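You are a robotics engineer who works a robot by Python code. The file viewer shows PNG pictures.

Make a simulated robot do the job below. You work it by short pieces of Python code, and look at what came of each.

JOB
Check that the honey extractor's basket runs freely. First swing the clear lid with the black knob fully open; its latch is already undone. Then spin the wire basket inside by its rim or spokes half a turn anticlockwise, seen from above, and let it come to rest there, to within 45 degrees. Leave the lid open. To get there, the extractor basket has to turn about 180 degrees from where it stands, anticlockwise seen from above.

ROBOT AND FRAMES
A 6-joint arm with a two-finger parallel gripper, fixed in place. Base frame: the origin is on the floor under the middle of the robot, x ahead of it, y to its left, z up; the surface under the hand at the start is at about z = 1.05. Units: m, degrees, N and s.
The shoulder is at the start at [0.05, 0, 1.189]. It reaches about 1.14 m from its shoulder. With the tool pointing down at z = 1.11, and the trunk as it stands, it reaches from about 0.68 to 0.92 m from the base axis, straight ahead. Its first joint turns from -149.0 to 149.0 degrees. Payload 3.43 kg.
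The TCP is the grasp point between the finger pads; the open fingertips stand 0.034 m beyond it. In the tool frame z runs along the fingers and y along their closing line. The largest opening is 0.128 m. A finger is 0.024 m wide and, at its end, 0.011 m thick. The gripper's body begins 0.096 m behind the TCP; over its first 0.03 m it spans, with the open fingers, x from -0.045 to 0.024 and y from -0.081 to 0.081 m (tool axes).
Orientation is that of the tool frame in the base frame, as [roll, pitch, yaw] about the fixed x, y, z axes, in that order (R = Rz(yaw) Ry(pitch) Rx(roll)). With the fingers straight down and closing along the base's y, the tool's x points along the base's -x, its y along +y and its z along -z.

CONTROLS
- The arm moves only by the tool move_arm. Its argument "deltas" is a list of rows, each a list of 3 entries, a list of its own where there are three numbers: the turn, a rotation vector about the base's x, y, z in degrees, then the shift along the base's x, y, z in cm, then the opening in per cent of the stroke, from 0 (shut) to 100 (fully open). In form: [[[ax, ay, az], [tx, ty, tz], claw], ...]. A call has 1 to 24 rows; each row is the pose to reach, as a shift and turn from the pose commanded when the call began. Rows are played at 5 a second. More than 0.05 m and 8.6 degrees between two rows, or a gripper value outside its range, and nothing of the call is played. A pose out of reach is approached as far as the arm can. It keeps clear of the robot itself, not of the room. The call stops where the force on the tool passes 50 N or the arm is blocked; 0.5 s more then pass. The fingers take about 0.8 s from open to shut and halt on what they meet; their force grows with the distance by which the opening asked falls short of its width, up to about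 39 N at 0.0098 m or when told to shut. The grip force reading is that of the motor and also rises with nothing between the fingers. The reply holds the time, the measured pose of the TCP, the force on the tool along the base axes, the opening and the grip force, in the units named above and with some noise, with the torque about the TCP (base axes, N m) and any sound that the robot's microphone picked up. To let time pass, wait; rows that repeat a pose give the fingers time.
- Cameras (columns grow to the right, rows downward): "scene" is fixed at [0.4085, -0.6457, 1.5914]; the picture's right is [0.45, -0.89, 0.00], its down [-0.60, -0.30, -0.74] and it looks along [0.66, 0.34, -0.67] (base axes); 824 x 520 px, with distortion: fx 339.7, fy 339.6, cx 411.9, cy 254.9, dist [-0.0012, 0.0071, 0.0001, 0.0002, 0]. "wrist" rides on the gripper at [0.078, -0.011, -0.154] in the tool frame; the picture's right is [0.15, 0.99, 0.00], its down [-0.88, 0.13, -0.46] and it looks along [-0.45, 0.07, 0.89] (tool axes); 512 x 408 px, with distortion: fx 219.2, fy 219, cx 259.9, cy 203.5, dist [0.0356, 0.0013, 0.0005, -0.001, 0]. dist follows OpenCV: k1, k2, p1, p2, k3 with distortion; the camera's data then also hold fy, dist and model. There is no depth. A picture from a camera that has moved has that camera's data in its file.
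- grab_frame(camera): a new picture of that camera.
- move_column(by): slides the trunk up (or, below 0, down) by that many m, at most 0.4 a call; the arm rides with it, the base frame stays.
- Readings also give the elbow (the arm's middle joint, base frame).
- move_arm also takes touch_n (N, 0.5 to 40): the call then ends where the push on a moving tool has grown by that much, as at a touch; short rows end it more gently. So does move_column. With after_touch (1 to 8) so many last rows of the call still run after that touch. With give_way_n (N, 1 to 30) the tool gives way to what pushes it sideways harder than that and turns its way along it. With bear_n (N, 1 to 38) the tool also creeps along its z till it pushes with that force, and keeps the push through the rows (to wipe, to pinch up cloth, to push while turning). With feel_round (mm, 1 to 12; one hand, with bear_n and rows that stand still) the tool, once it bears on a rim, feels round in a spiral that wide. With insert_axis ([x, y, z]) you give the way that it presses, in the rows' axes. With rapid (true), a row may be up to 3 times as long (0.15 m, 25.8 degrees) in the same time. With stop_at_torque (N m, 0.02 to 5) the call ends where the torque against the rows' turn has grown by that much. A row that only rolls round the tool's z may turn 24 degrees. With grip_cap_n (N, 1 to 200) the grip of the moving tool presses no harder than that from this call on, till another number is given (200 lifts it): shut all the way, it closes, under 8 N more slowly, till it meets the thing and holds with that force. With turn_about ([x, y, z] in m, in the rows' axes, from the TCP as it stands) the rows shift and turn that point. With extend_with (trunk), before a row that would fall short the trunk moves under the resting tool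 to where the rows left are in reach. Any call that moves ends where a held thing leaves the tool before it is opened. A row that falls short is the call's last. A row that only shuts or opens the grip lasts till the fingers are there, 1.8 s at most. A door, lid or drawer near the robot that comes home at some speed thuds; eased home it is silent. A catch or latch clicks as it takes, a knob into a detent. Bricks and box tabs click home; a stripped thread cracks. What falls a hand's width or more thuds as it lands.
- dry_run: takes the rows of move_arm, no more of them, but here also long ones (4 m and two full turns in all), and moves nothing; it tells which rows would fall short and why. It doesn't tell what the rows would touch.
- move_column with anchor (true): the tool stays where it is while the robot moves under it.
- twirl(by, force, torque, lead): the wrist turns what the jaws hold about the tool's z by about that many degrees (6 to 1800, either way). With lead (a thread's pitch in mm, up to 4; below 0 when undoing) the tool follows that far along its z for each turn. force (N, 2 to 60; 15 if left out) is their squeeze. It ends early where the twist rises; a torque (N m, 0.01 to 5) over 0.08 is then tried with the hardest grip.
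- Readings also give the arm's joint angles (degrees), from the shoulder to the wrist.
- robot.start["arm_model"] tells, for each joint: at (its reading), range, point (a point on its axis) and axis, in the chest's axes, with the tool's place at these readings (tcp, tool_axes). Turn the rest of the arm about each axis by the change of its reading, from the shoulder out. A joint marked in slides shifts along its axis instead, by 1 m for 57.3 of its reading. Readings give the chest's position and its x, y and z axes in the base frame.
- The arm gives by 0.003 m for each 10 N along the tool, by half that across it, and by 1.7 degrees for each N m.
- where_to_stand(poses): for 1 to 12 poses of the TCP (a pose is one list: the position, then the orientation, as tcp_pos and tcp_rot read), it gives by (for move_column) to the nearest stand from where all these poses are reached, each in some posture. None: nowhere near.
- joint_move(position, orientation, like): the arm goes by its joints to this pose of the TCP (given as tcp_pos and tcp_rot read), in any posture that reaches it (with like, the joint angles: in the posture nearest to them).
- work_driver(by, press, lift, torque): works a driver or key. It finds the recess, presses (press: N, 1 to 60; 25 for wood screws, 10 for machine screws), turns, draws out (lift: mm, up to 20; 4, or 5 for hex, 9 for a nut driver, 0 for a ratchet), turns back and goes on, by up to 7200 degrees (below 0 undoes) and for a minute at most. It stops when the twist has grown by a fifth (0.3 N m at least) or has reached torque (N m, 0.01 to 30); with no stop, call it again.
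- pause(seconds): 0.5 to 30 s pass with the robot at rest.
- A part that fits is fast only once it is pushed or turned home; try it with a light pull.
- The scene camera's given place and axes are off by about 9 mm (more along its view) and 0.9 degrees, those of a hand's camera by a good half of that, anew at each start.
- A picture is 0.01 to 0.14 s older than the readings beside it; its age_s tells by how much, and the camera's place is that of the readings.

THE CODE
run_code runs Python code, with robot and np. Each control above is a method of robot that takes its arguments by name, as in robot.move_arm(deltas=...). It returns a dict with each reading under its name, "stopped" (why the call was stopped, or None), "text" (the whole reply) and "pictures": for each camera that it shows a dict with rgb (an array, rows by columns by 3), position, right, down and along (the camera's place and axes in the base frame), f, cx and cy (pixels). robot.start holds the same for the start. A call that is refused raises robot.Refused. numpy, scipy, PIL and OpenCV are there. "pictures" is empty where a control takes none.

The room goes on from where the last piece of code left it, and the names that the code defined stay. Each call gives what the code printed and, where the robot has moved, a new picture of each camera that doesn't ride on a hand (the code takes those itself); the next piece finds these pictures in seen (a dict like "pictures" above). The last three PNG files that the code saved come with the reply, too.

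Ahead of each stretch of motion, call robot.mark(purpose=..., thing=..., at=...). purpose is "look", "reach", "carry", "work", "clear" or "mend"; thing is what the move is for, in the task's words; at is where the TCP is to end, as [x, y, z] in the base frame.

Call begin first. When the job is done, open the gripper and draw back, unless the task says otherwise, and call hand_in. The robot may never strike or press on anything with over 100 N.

Request:
begin()

```text
The code runs in /workdir/runs/start0.
t: 0.0
tcp_pos: [0.8216, 0.0838, 1.114]
tcp_rot: [-179.9, 0.0, -180.0]
ft_force: [-0.4, 0.0, 0.2]
moment: [0.01, -0.06, -0.02]
gripper_width: 0.1283
grasp_force: 0.1
joint angles: [-6.3, 102.5, 0.0, 15.7, 0.0, -102.5, 6.3]
elbow: [0.7246, 0.072, 1.3373]
trunk travel left (down, up): [-0.664, 0.046]
chest position: [-0.0006, -0.0003, 1.1884]
chest axes: [[1.0, 0.0, 0.0], [0.0, 1.0, 0.0], [0.0, 0.0, 1.0]]
at 0 s; pictures: scene
```

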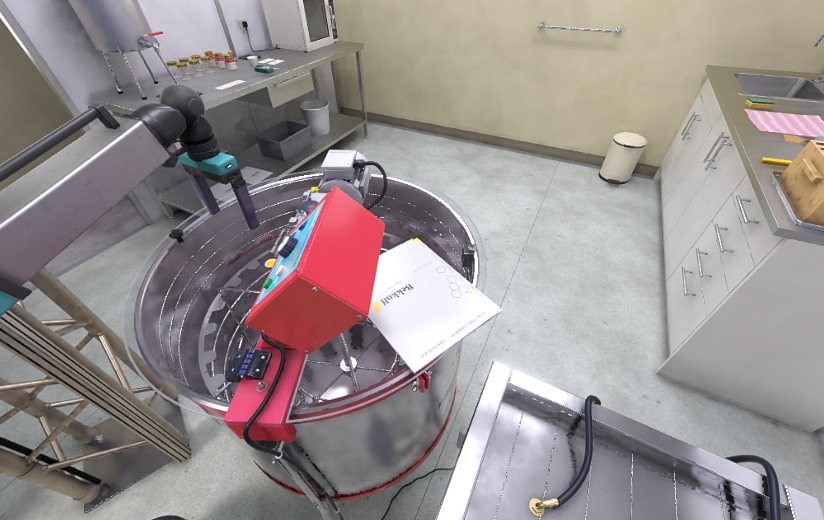

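```python
from PIL import Image
import cv2, json
print(robot.start.keys())
print(robot.start['arm_model'])
def save(p,name,s=2):
    im=Image.fromarray(p['rgb']); im=im.resize((im.width*s,im.height*s),Image.LANCZOS); im.save(name)
r=robot.grab_frame(camera='wrist'); w0=r['pictures']['wrist']
r=robot.grab_frame(camera='scene'); s0=r['pictures']['scene']
print({k:v for k,v in w0.items() if k!='rgb'})
print({k:v for k,v in s0.items() if k!='rgb'})
save(w0,'w0.png'); save(s0,'s0.png')
im=Image.fromarray(s0['rgb']).crop((100,120,520,480)).resize((1680,1440),Image.LANCZOS); im.save('s0c.png')
```

```text
dict_keys(['stopped', 'text', 't', 'tcp_pos', 'tcp_rot', 'ft_force', 'moment', 'gripper_width', 'grasp_force', 'joint angles', 'elbow', 'trunk travel left (down, up)', 'chest position', 'chest axes', 'pictures', 'arm_model'])
{'at': [-6.26, 102.46, 0.0, 15.75, 0.0, -102.46, 6.26], 'range': [[-147.0, 147.0], [38.0, 138.0], [0.0, 0.0], [0.0, 22.0], [-164.0, 164.0], [-115.0, 115.0], [-172.0, 172.0]], 'point': [[0.05, 0.0, -0.1298], [0.0501, 0.0, 0.0002], [0.4383, 0.0426, 0.0865], [0.7245, 0.0739, 0.1501], [0.7245, 0.0739, 0.1501], [0.8216, 0.0846, 0.1717], [0.8216, 0.0846, 0.1067]], 'axis': [[0.0, 0.0, -1.0], [0.109, -0.994, 0.0], [0.0, 0.0, 0.0], [0.9706, 0.1065, 0.2158], [0.9706, 0.1065, 0.2158], [0.109, -0.994, 0.0], [0.0, 0.0, -1.0]], 'slides': [False, False, False, True, False, False, False], 'tcp': [0.8216, 0.0846, -0.0743], 'tool_axes': [[-1.0, -0.0001, 0.0], [-0.0001, 1.0, 0.0], [0.0, 0.0, -1.0]]}
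{'position': array([0.7438, 0.072 , 1.268 ]), 'right': array([-0.1451,  0.9894, -0.0015]), 'down': array([0.8804, 0.1297, 0.4562]), 'along': array([ 0.4516,  0.0649, -0.8899]), 'f': 219.2, 'cx': 259.9, 'cy': 203.5, 'fy': 219.0, 'dist': array([ 0.0356,  0.0013,  0.0005, -0.001 ,  0.    ]), 'model': 'radial', 'age_s': 0.03}
{'position': array([ 0.4085, -0.6457,  1.5914]), 'right': array([ 0.4521, -0.892 ,  0.    ]), 'down': array([-0.5989, -0.3035, -0.741 ]), 'along': array([ 0.661 ,  0.335 , -0.6715]), 'f': 339.7, 'cx': 411.9, 'cy': 254.9, 'fy': 339.6, 'dist': array([-0.0012,  0.0071,  0.0001,  0.0002,  0.    ]), 'model': 'radial', 'age_s': 0.059}
at 0 s; pictures: w0.png, s0.png, s0c.png
```

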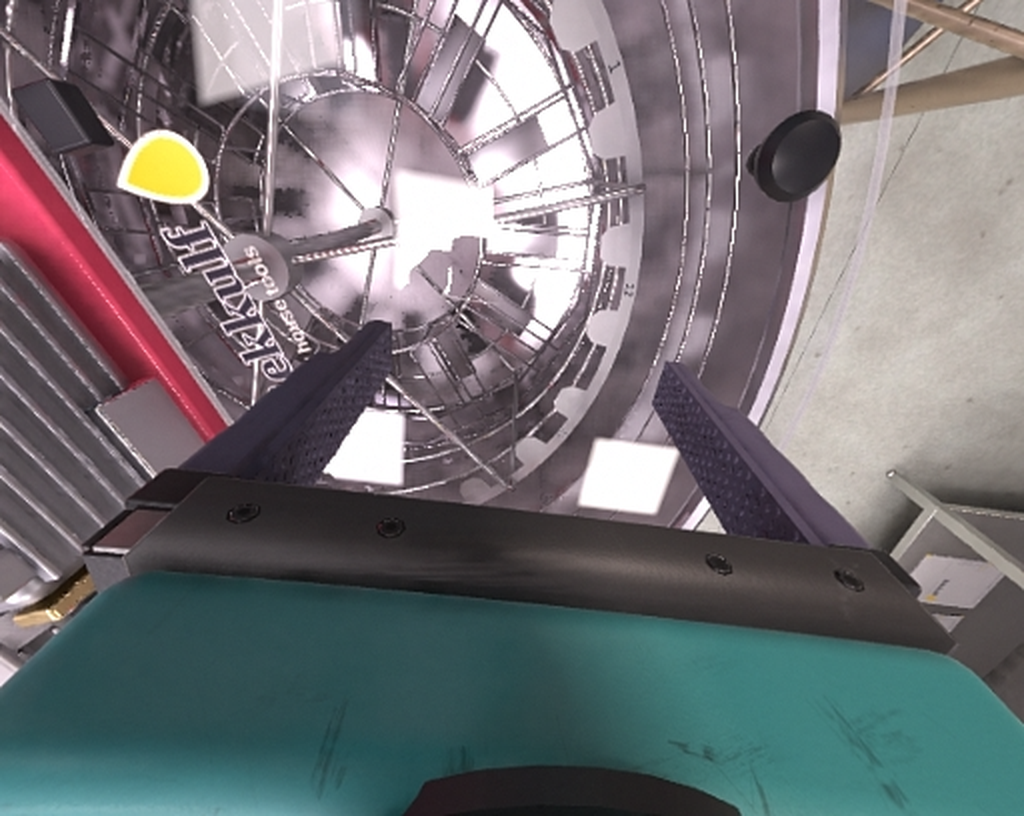

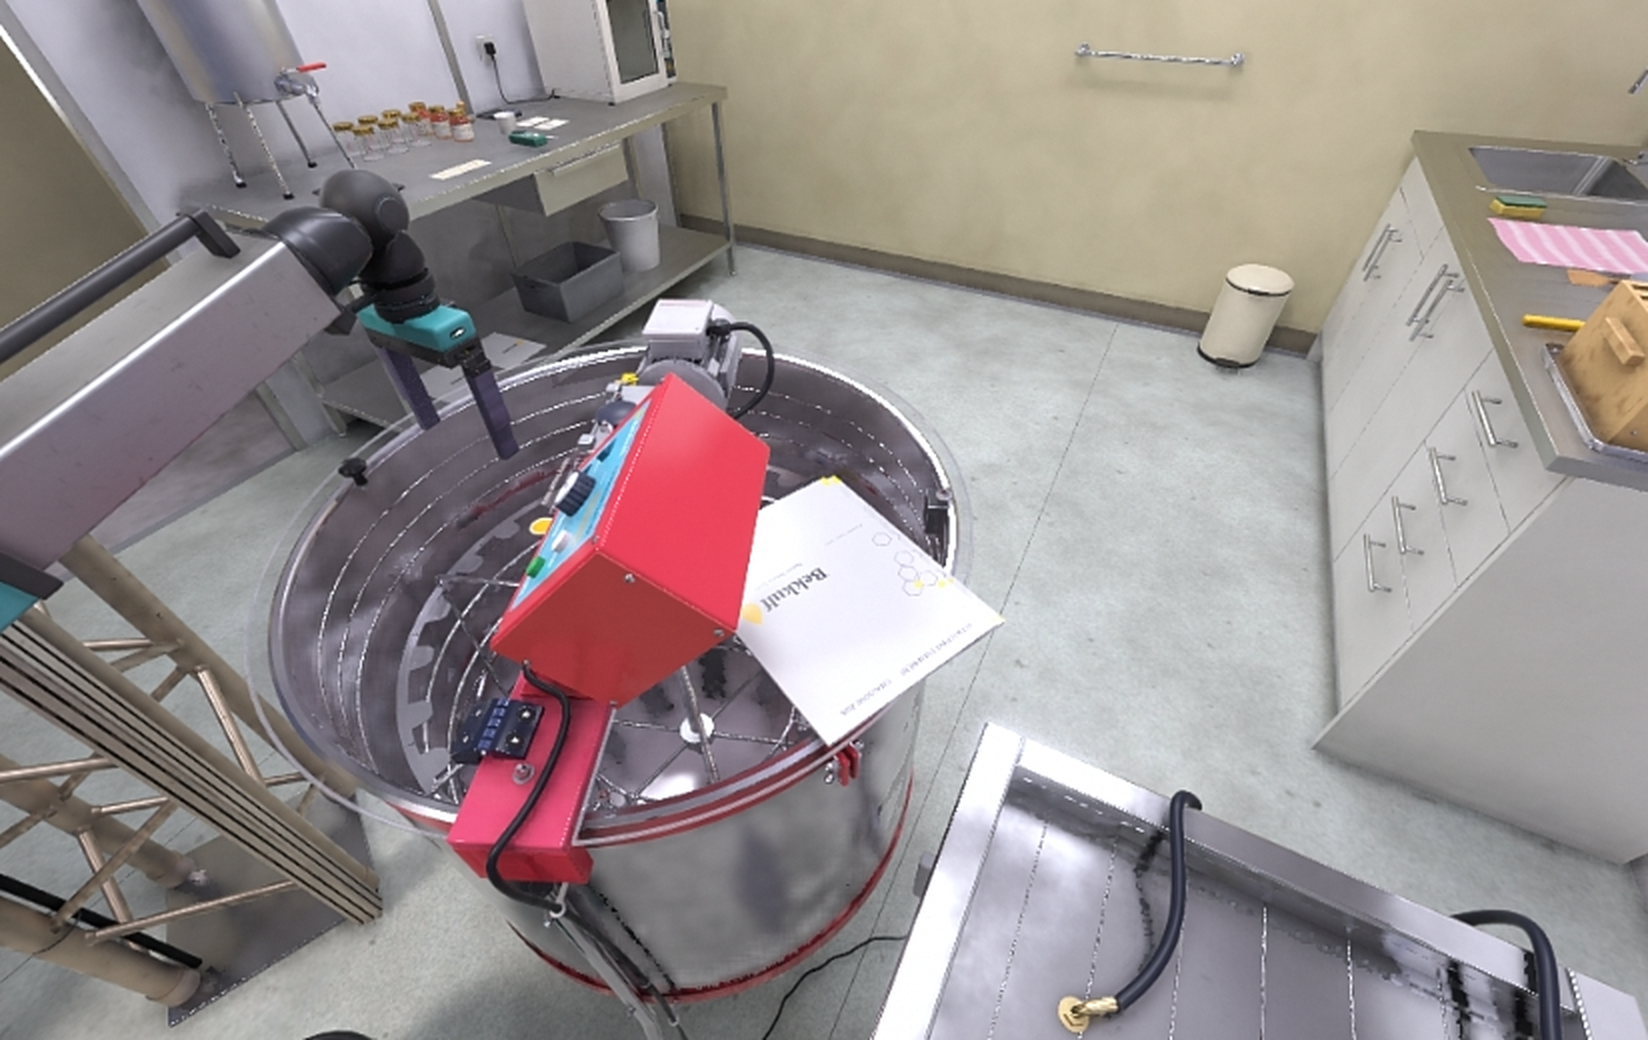

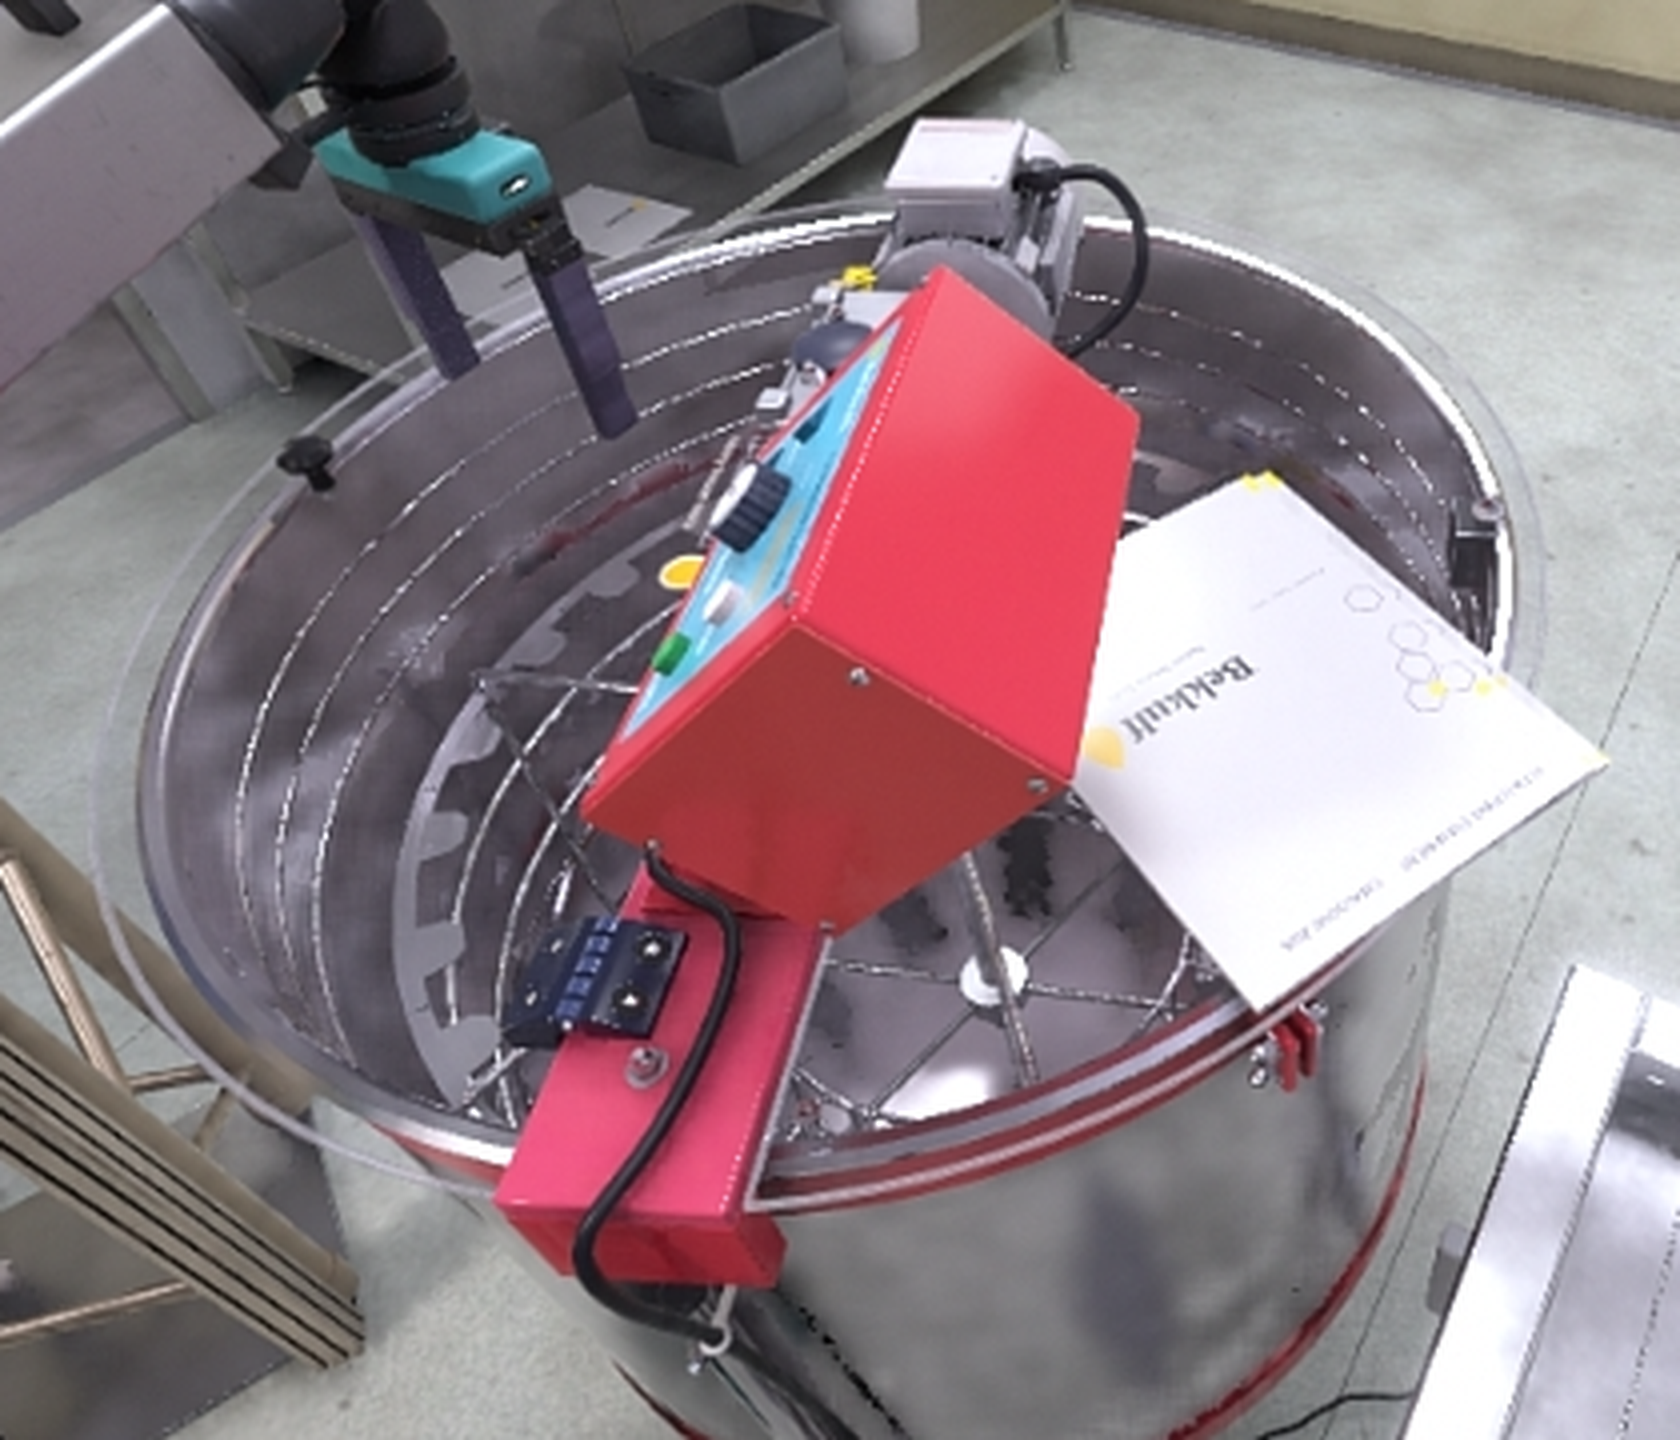

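```python
from scipy.spatial.transform import Rotation as Rot
from scipy.optimize import least_squares
np.set_printoptions(precision=4,suppress=True)
def K(p): return np.array([[p['f'],0,p['cx']],[0,p['fy'],p['cy']],[0,0,1.]])
def Rc(p): return np.array([p['right'],p['down'],p['along']])
def ray(p,u,v):
    x=cv2.undistortPoints(np.array([[[u,v]]],float),K(p),np.array(p['dist']))[0,0]
    d=Rc(p).T@np.array([x[0],x[1],1]); return np.array(p['position']),d/np.linalg.norm(d)
def proj(p,X):
    X=np.atleast_2d(np.array(X,float)); c=(X-p['position'])@Rc(p).T
    uv=cv2.projectPoints(c,np.zeros(3),np.zeros(3),K(p),np.array(p['dist']))[0][:,0]
    uv[c[:,2]<0.02]=np.nan
    return uv
def onz(p,u,v,z):
    o,d=ray(p,u,v); return o+d*(z-o[2])/d[2]
def tri(*obs):
    A=np.zeros((3,3));b=np.zeros(3);L=[]
    for p,u,v in obs:
        o,d=ray(p,u,v);M=np.eye(3)-np.outer(d,d);A+=M;b+=M@o;L.append((M,o))
    X=np.linalg.solve(A,b);return X,[round(float(np.linalg.norm(M@(X-o))),4) for M,o in L]
from PIL import ImageDraw
def crop(p,box,name,s=8,step=10,pts=None):
    rgb=p['rgb'] if isinstance(p,dict) else p
    im=Image.fromarray(rgb).crop(box); im=im.resize((im.width*s,im.height*s),Image.BICUBIC)
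    d=ImageDraw.Draw(im)
    for x in range((box[0]//step+1)*step,box[2],step):
        X=(x-box[0]+.5)*s; d.line([(X,0),(X,8)],fill=(0,255,0)); d.text((X+2,8),str(x),fill=(0,255,0))
    for y in range((box[1]//step+1)*step,box[3],step):
        Y=(y-box[1]+.5)*s; d.line([(0,Y),(8,Y)],fill=(0,255,0)); d.text((10,Y-4),str(y),fill=(0,255,0))
    if pts is not None:
        for P,col in pts:
            for u,v in proj(p,P):
                if np.isfinite(u) and abs(u)<5000 and abs(v)<5000:
                    X=(u-box[0]+.5)*s;Y=(v-box[1]+.5)*s; d.ellipse([X-2,Y-2,X+2,Y+2],fill=col)
    im.save(name)
def avg(cam,n=6):
    ps=[robot.grab_frame(camera=cam)['pictures'][cam] for i in range(n)]
    p=dict(ps[-1]); p['rgb']=np.mean([q['rgb'].astype(float) for q in ps],0).round().astype(np.uint8); return p
s0=avg('scene'); w0=avg('wrist')
print('knob top',tri((s0,176,233.5),(w0,399,77)))
print('knob base',tri((s0,180,241),(w0,378,81)))
print('sticker',tri((s0,271,262.5),(w0,81,84)))
crop(s0,(150,205,220,265),'a.png',16)
crop(w0,(340,20,460,130),'b.png',10)
crop(s0,(200,320,330,450),'c.png',10)
```

```text
knob top (array([0.7256, 0.1711, 1.0715]), [0.0062, 0.0062])
knob base (array([0.7261, 0.1694, 1.0474]), [0.0039, 0.0039])
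sticker (array([ 0.7695, -0.0879,  1.0418]), [0.0059, 0.0059])
at 0 s; pictures: a.png, b.png, c.png
```

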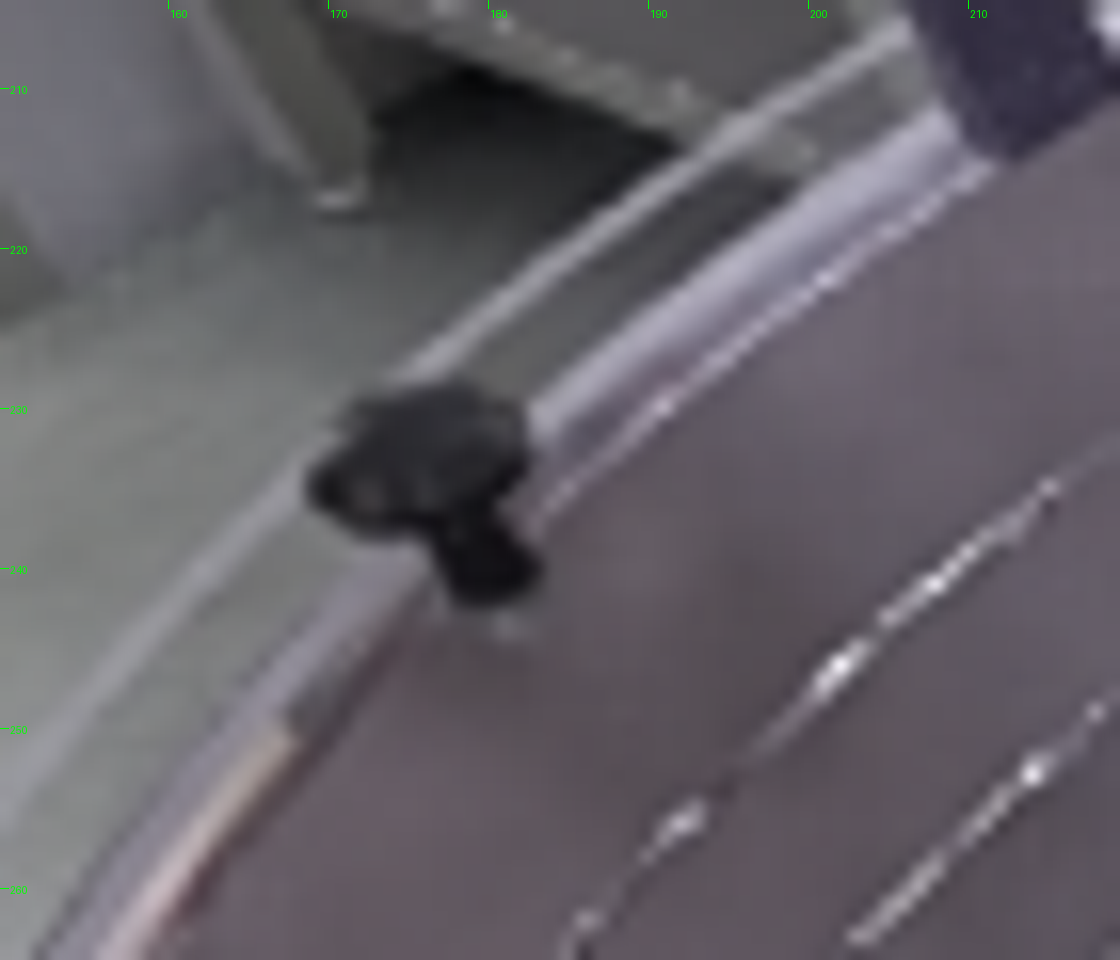

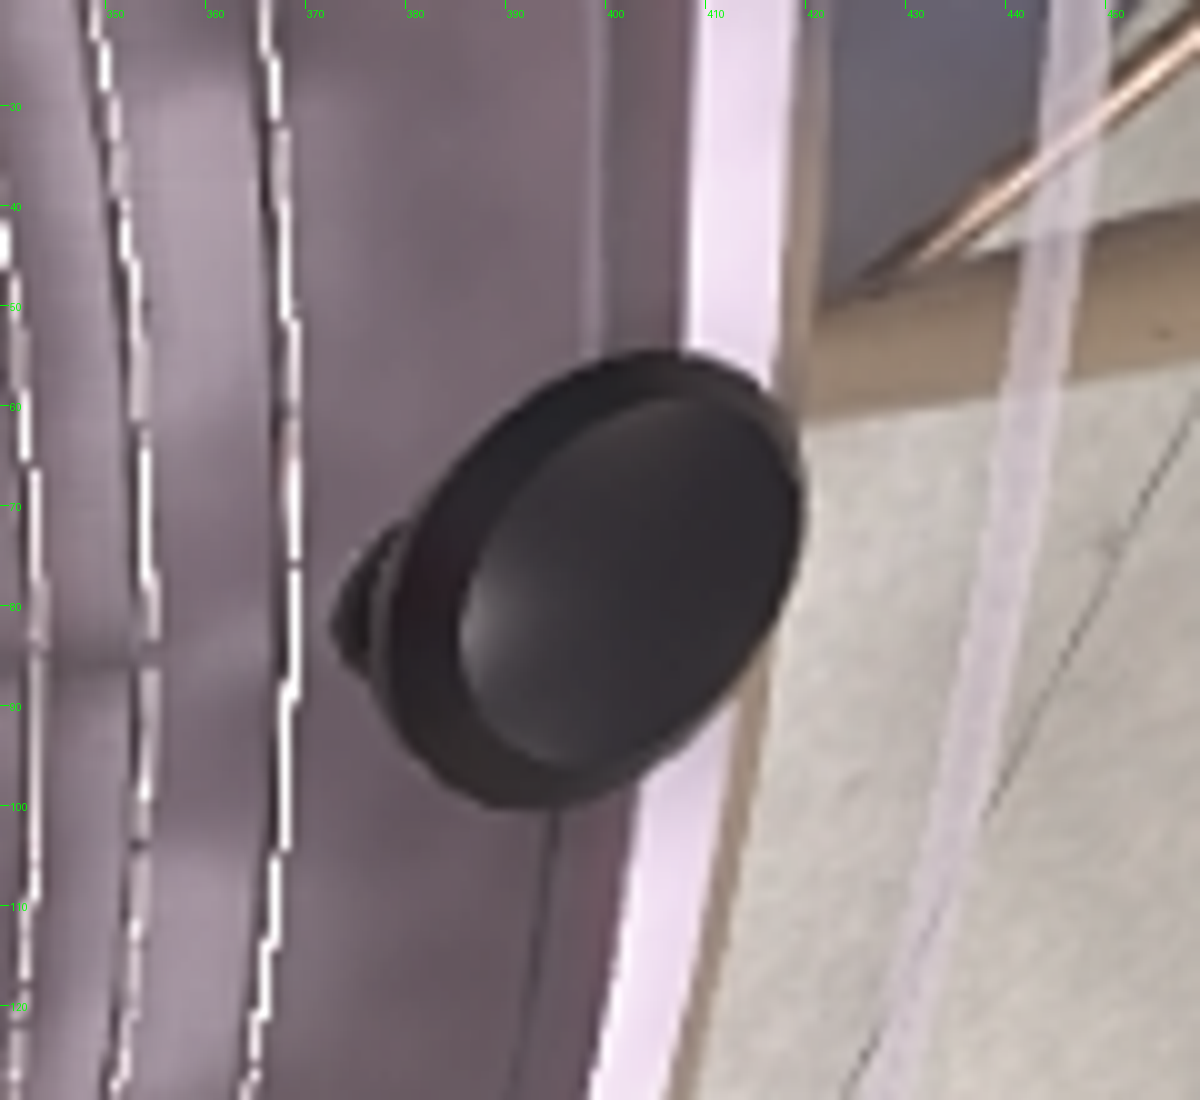

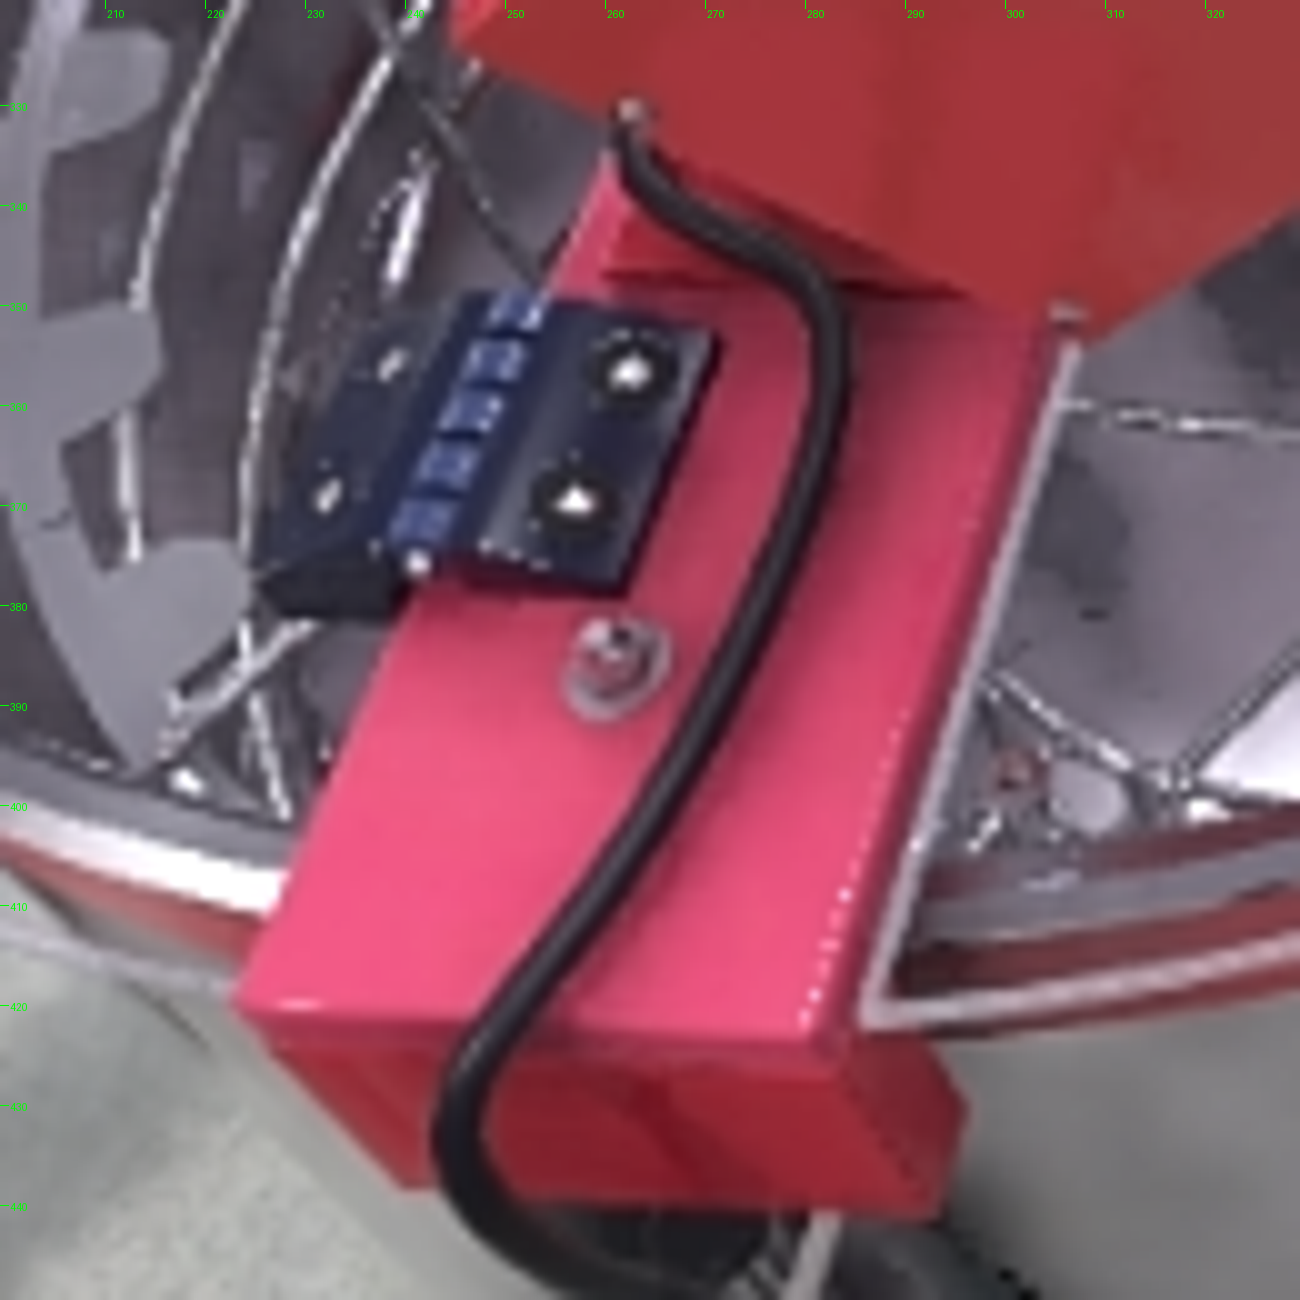

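```python
def rect(p,z,name,xr=(0.4,1.4),yr=(-0.65,0.35),res=0.0008,pts=None):
    xs=np.arange(xr[0],xr[1],res); ys=np.arange(yr[1],yr[0],-res)
    X,Y=np.meshgrid(xs,ys); P=np.stack([X.ravel(),Y.ravel(),np.full(X.size,z)],1)
    c=(P-p['position'])@Rc(p).T; x=c[:,0]/c[:,2];y=c[:,1]/c[:,2];r2=x*x+y*y;k1,k2,p1,p2,k3=p['dist']
    f=1+k1*r2+k2*r2*r2
    u=(x*f+2*p1*x*y+p2*(r2+2*x*x))*p['f']+p['cx']; v=(y*f+p1*(r2+2*y*y)+2*p2*x*y)*p['fy']+p['cy']
    u[c[:,2]<0.01]=-100
    out=cv2.remap(p['rgb'],u.reshape(X.shape).astype(np.float32),v.reshape(X.shape).astype(np.float32),cv2.INTER_CUBIC)
    im=Image.fromarray(out);d=ImageDraw.Draw(im)
    for x in np.arange(np.ceil(xr[0]*10)/10,xr[1],.1):
        for y in np.arange(np.ceil(yr[0]*10)/10,yr[1],.1):
            a=(x-xr[0])/res;b=(yr[1]-y)/res; d.line([a-4,b,a+4,b],fill=(0,255,0));d.line([a,b-4,a,b+4],fill=(0,255,0)); d.text((a+3,b+3),'%.1f,%.1f'%(x,y),fill=(0,255,0))
    if pts is not None:
        for P,col in pts:
            for q in np.atleast_2d(P):
                a=(q[0]-xr[0])/res;b=(yr[1]-q[1])/res; d.ellipse([a-2,b-2,a+2,b+2],fill=col)
    im.save(name); return out
_=rect(s0,1.05,'a.png'); _=rect(w0,1.05,'b.png')
crop(w0,(0,0,360,300),'c.png',4,20)
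```

```text
at 0 s; pictures: a.png, b.png, c.png
```

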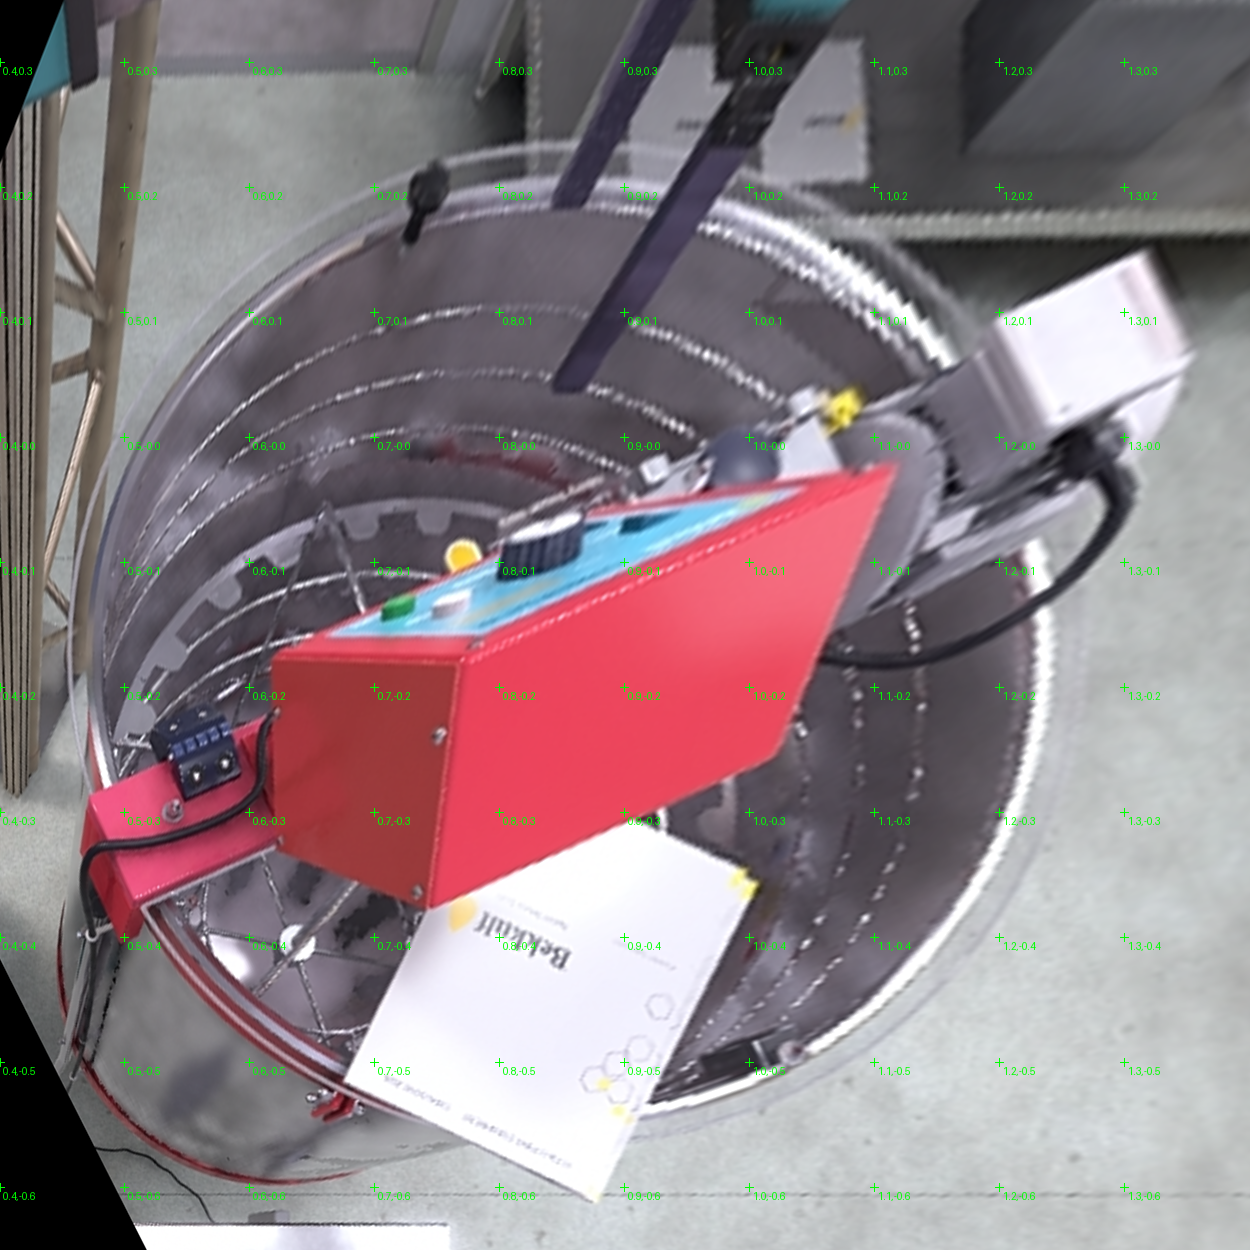

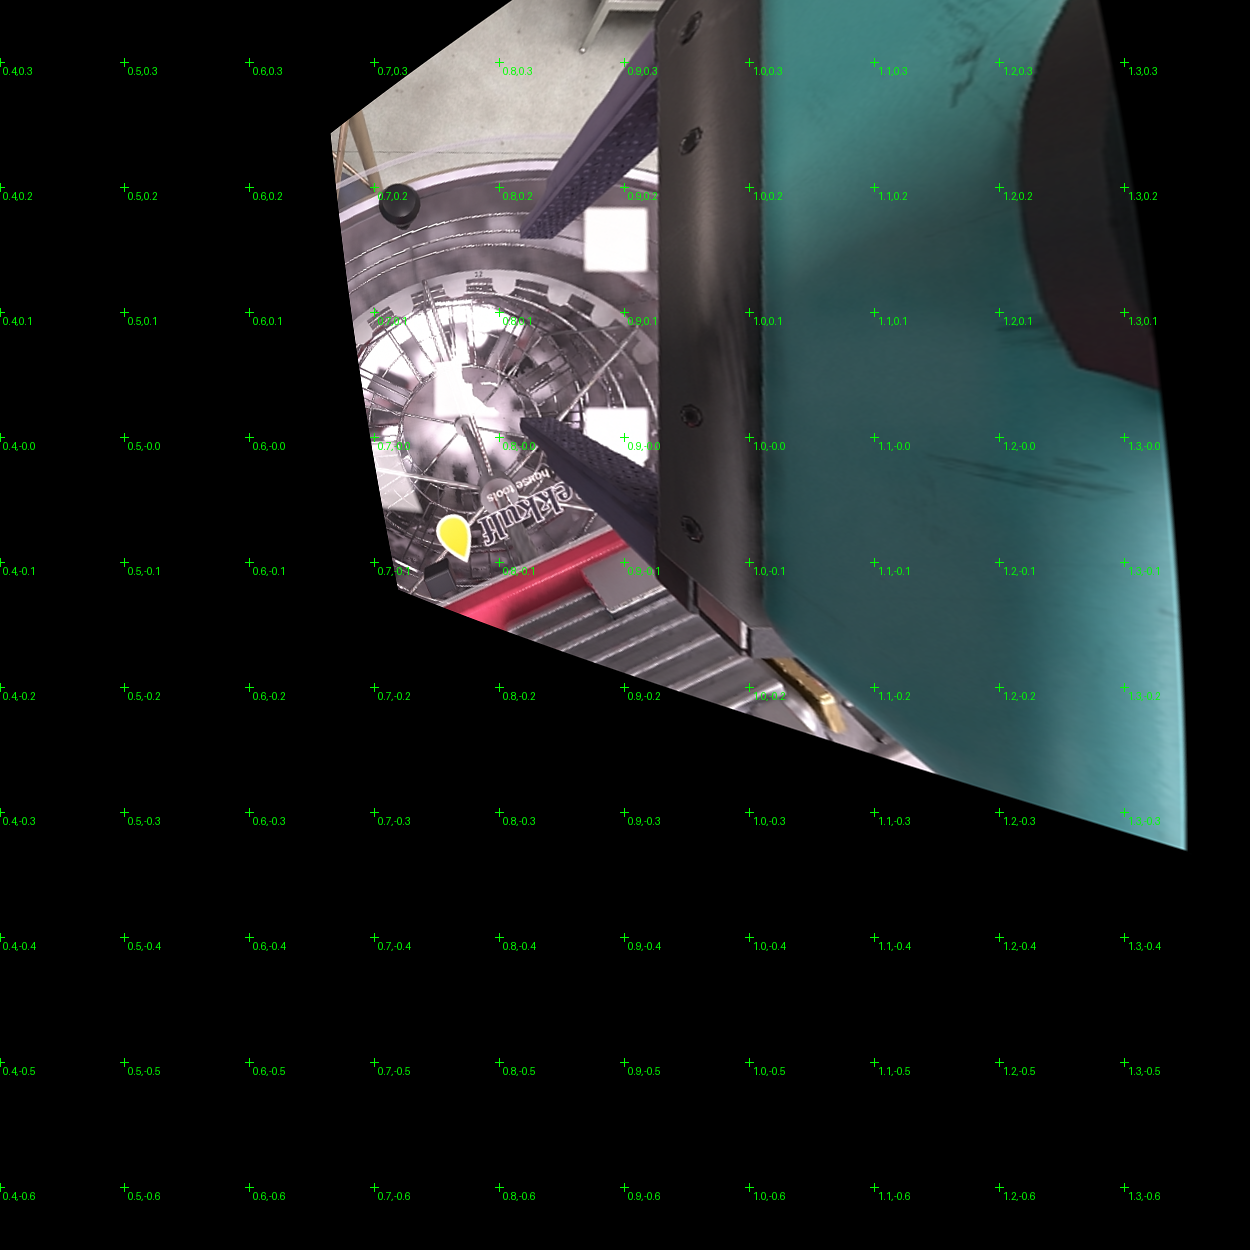

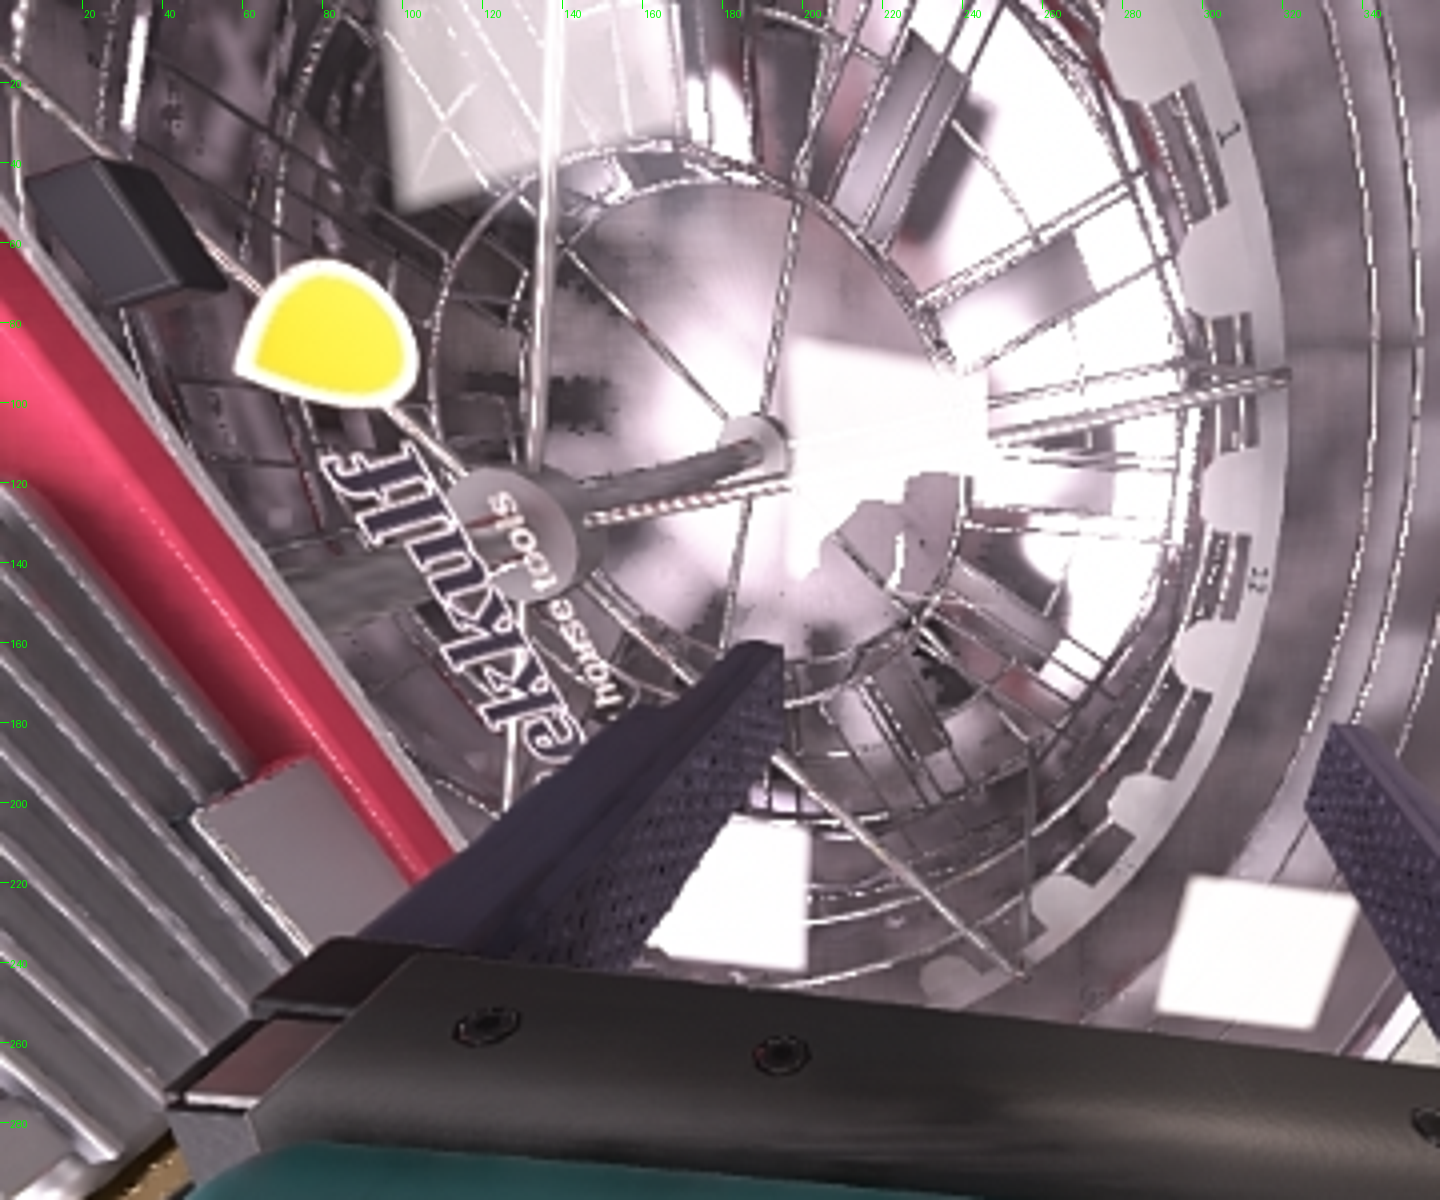

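```python
print('spoke end',tri((s0,220,290),(w0,321,93)))
print('bottom hub',tri((s0,348,363.5),(w0,188,110)))
# fingertips
for sy in (1,-1):
    for dx in (-.012,.012):
        P=np.array([0.8216+dx,0.0838+sy*0.064,1.114-.034]); print(sy,dx,proj(w0,P),proj(s0,P), proj(s0,P+[0,sy*.011,0]),proj(w0,P+[0,sy*.011,0]))
crop(s0,(115,170,315,430),'a.png',6)
crop(s0,(180,160,290,250),'b.png',12)
crop(s0,(240,130,420,340),'c.png',7)
```

```text
spoke end (array([0.7431, 0.1697, 0.8431]), [0.0117, 0.0117])
bottom hub (array([ 0.8501, -0.1552,  0.5048]), [0.0184, 0.0184])
1 -0.012 [[331.4632 183.922 ]] [[207.3269 215.2461]] [[204.3801 214.1196]] [[343.1129 185.5206]]
1 0.012 [[324.1695 206.7345]] [[215.1302 210.4713]] [[212.2051 209.3845]] [[335.2291 208.1993]]
-1 -0.012 [[190.5608 164.1734]] [[243.4872 229.0767]] [[246.766  230.3314]] [[177.7317 162.3376]]
-1 0.012 [[190.5483 189.0159]] [[250.9948 223.8005]] [[254.244  225.0085]] [[178.4189 187.4057]]
at 0 s; pictures: a.png, b.png, c.png
```

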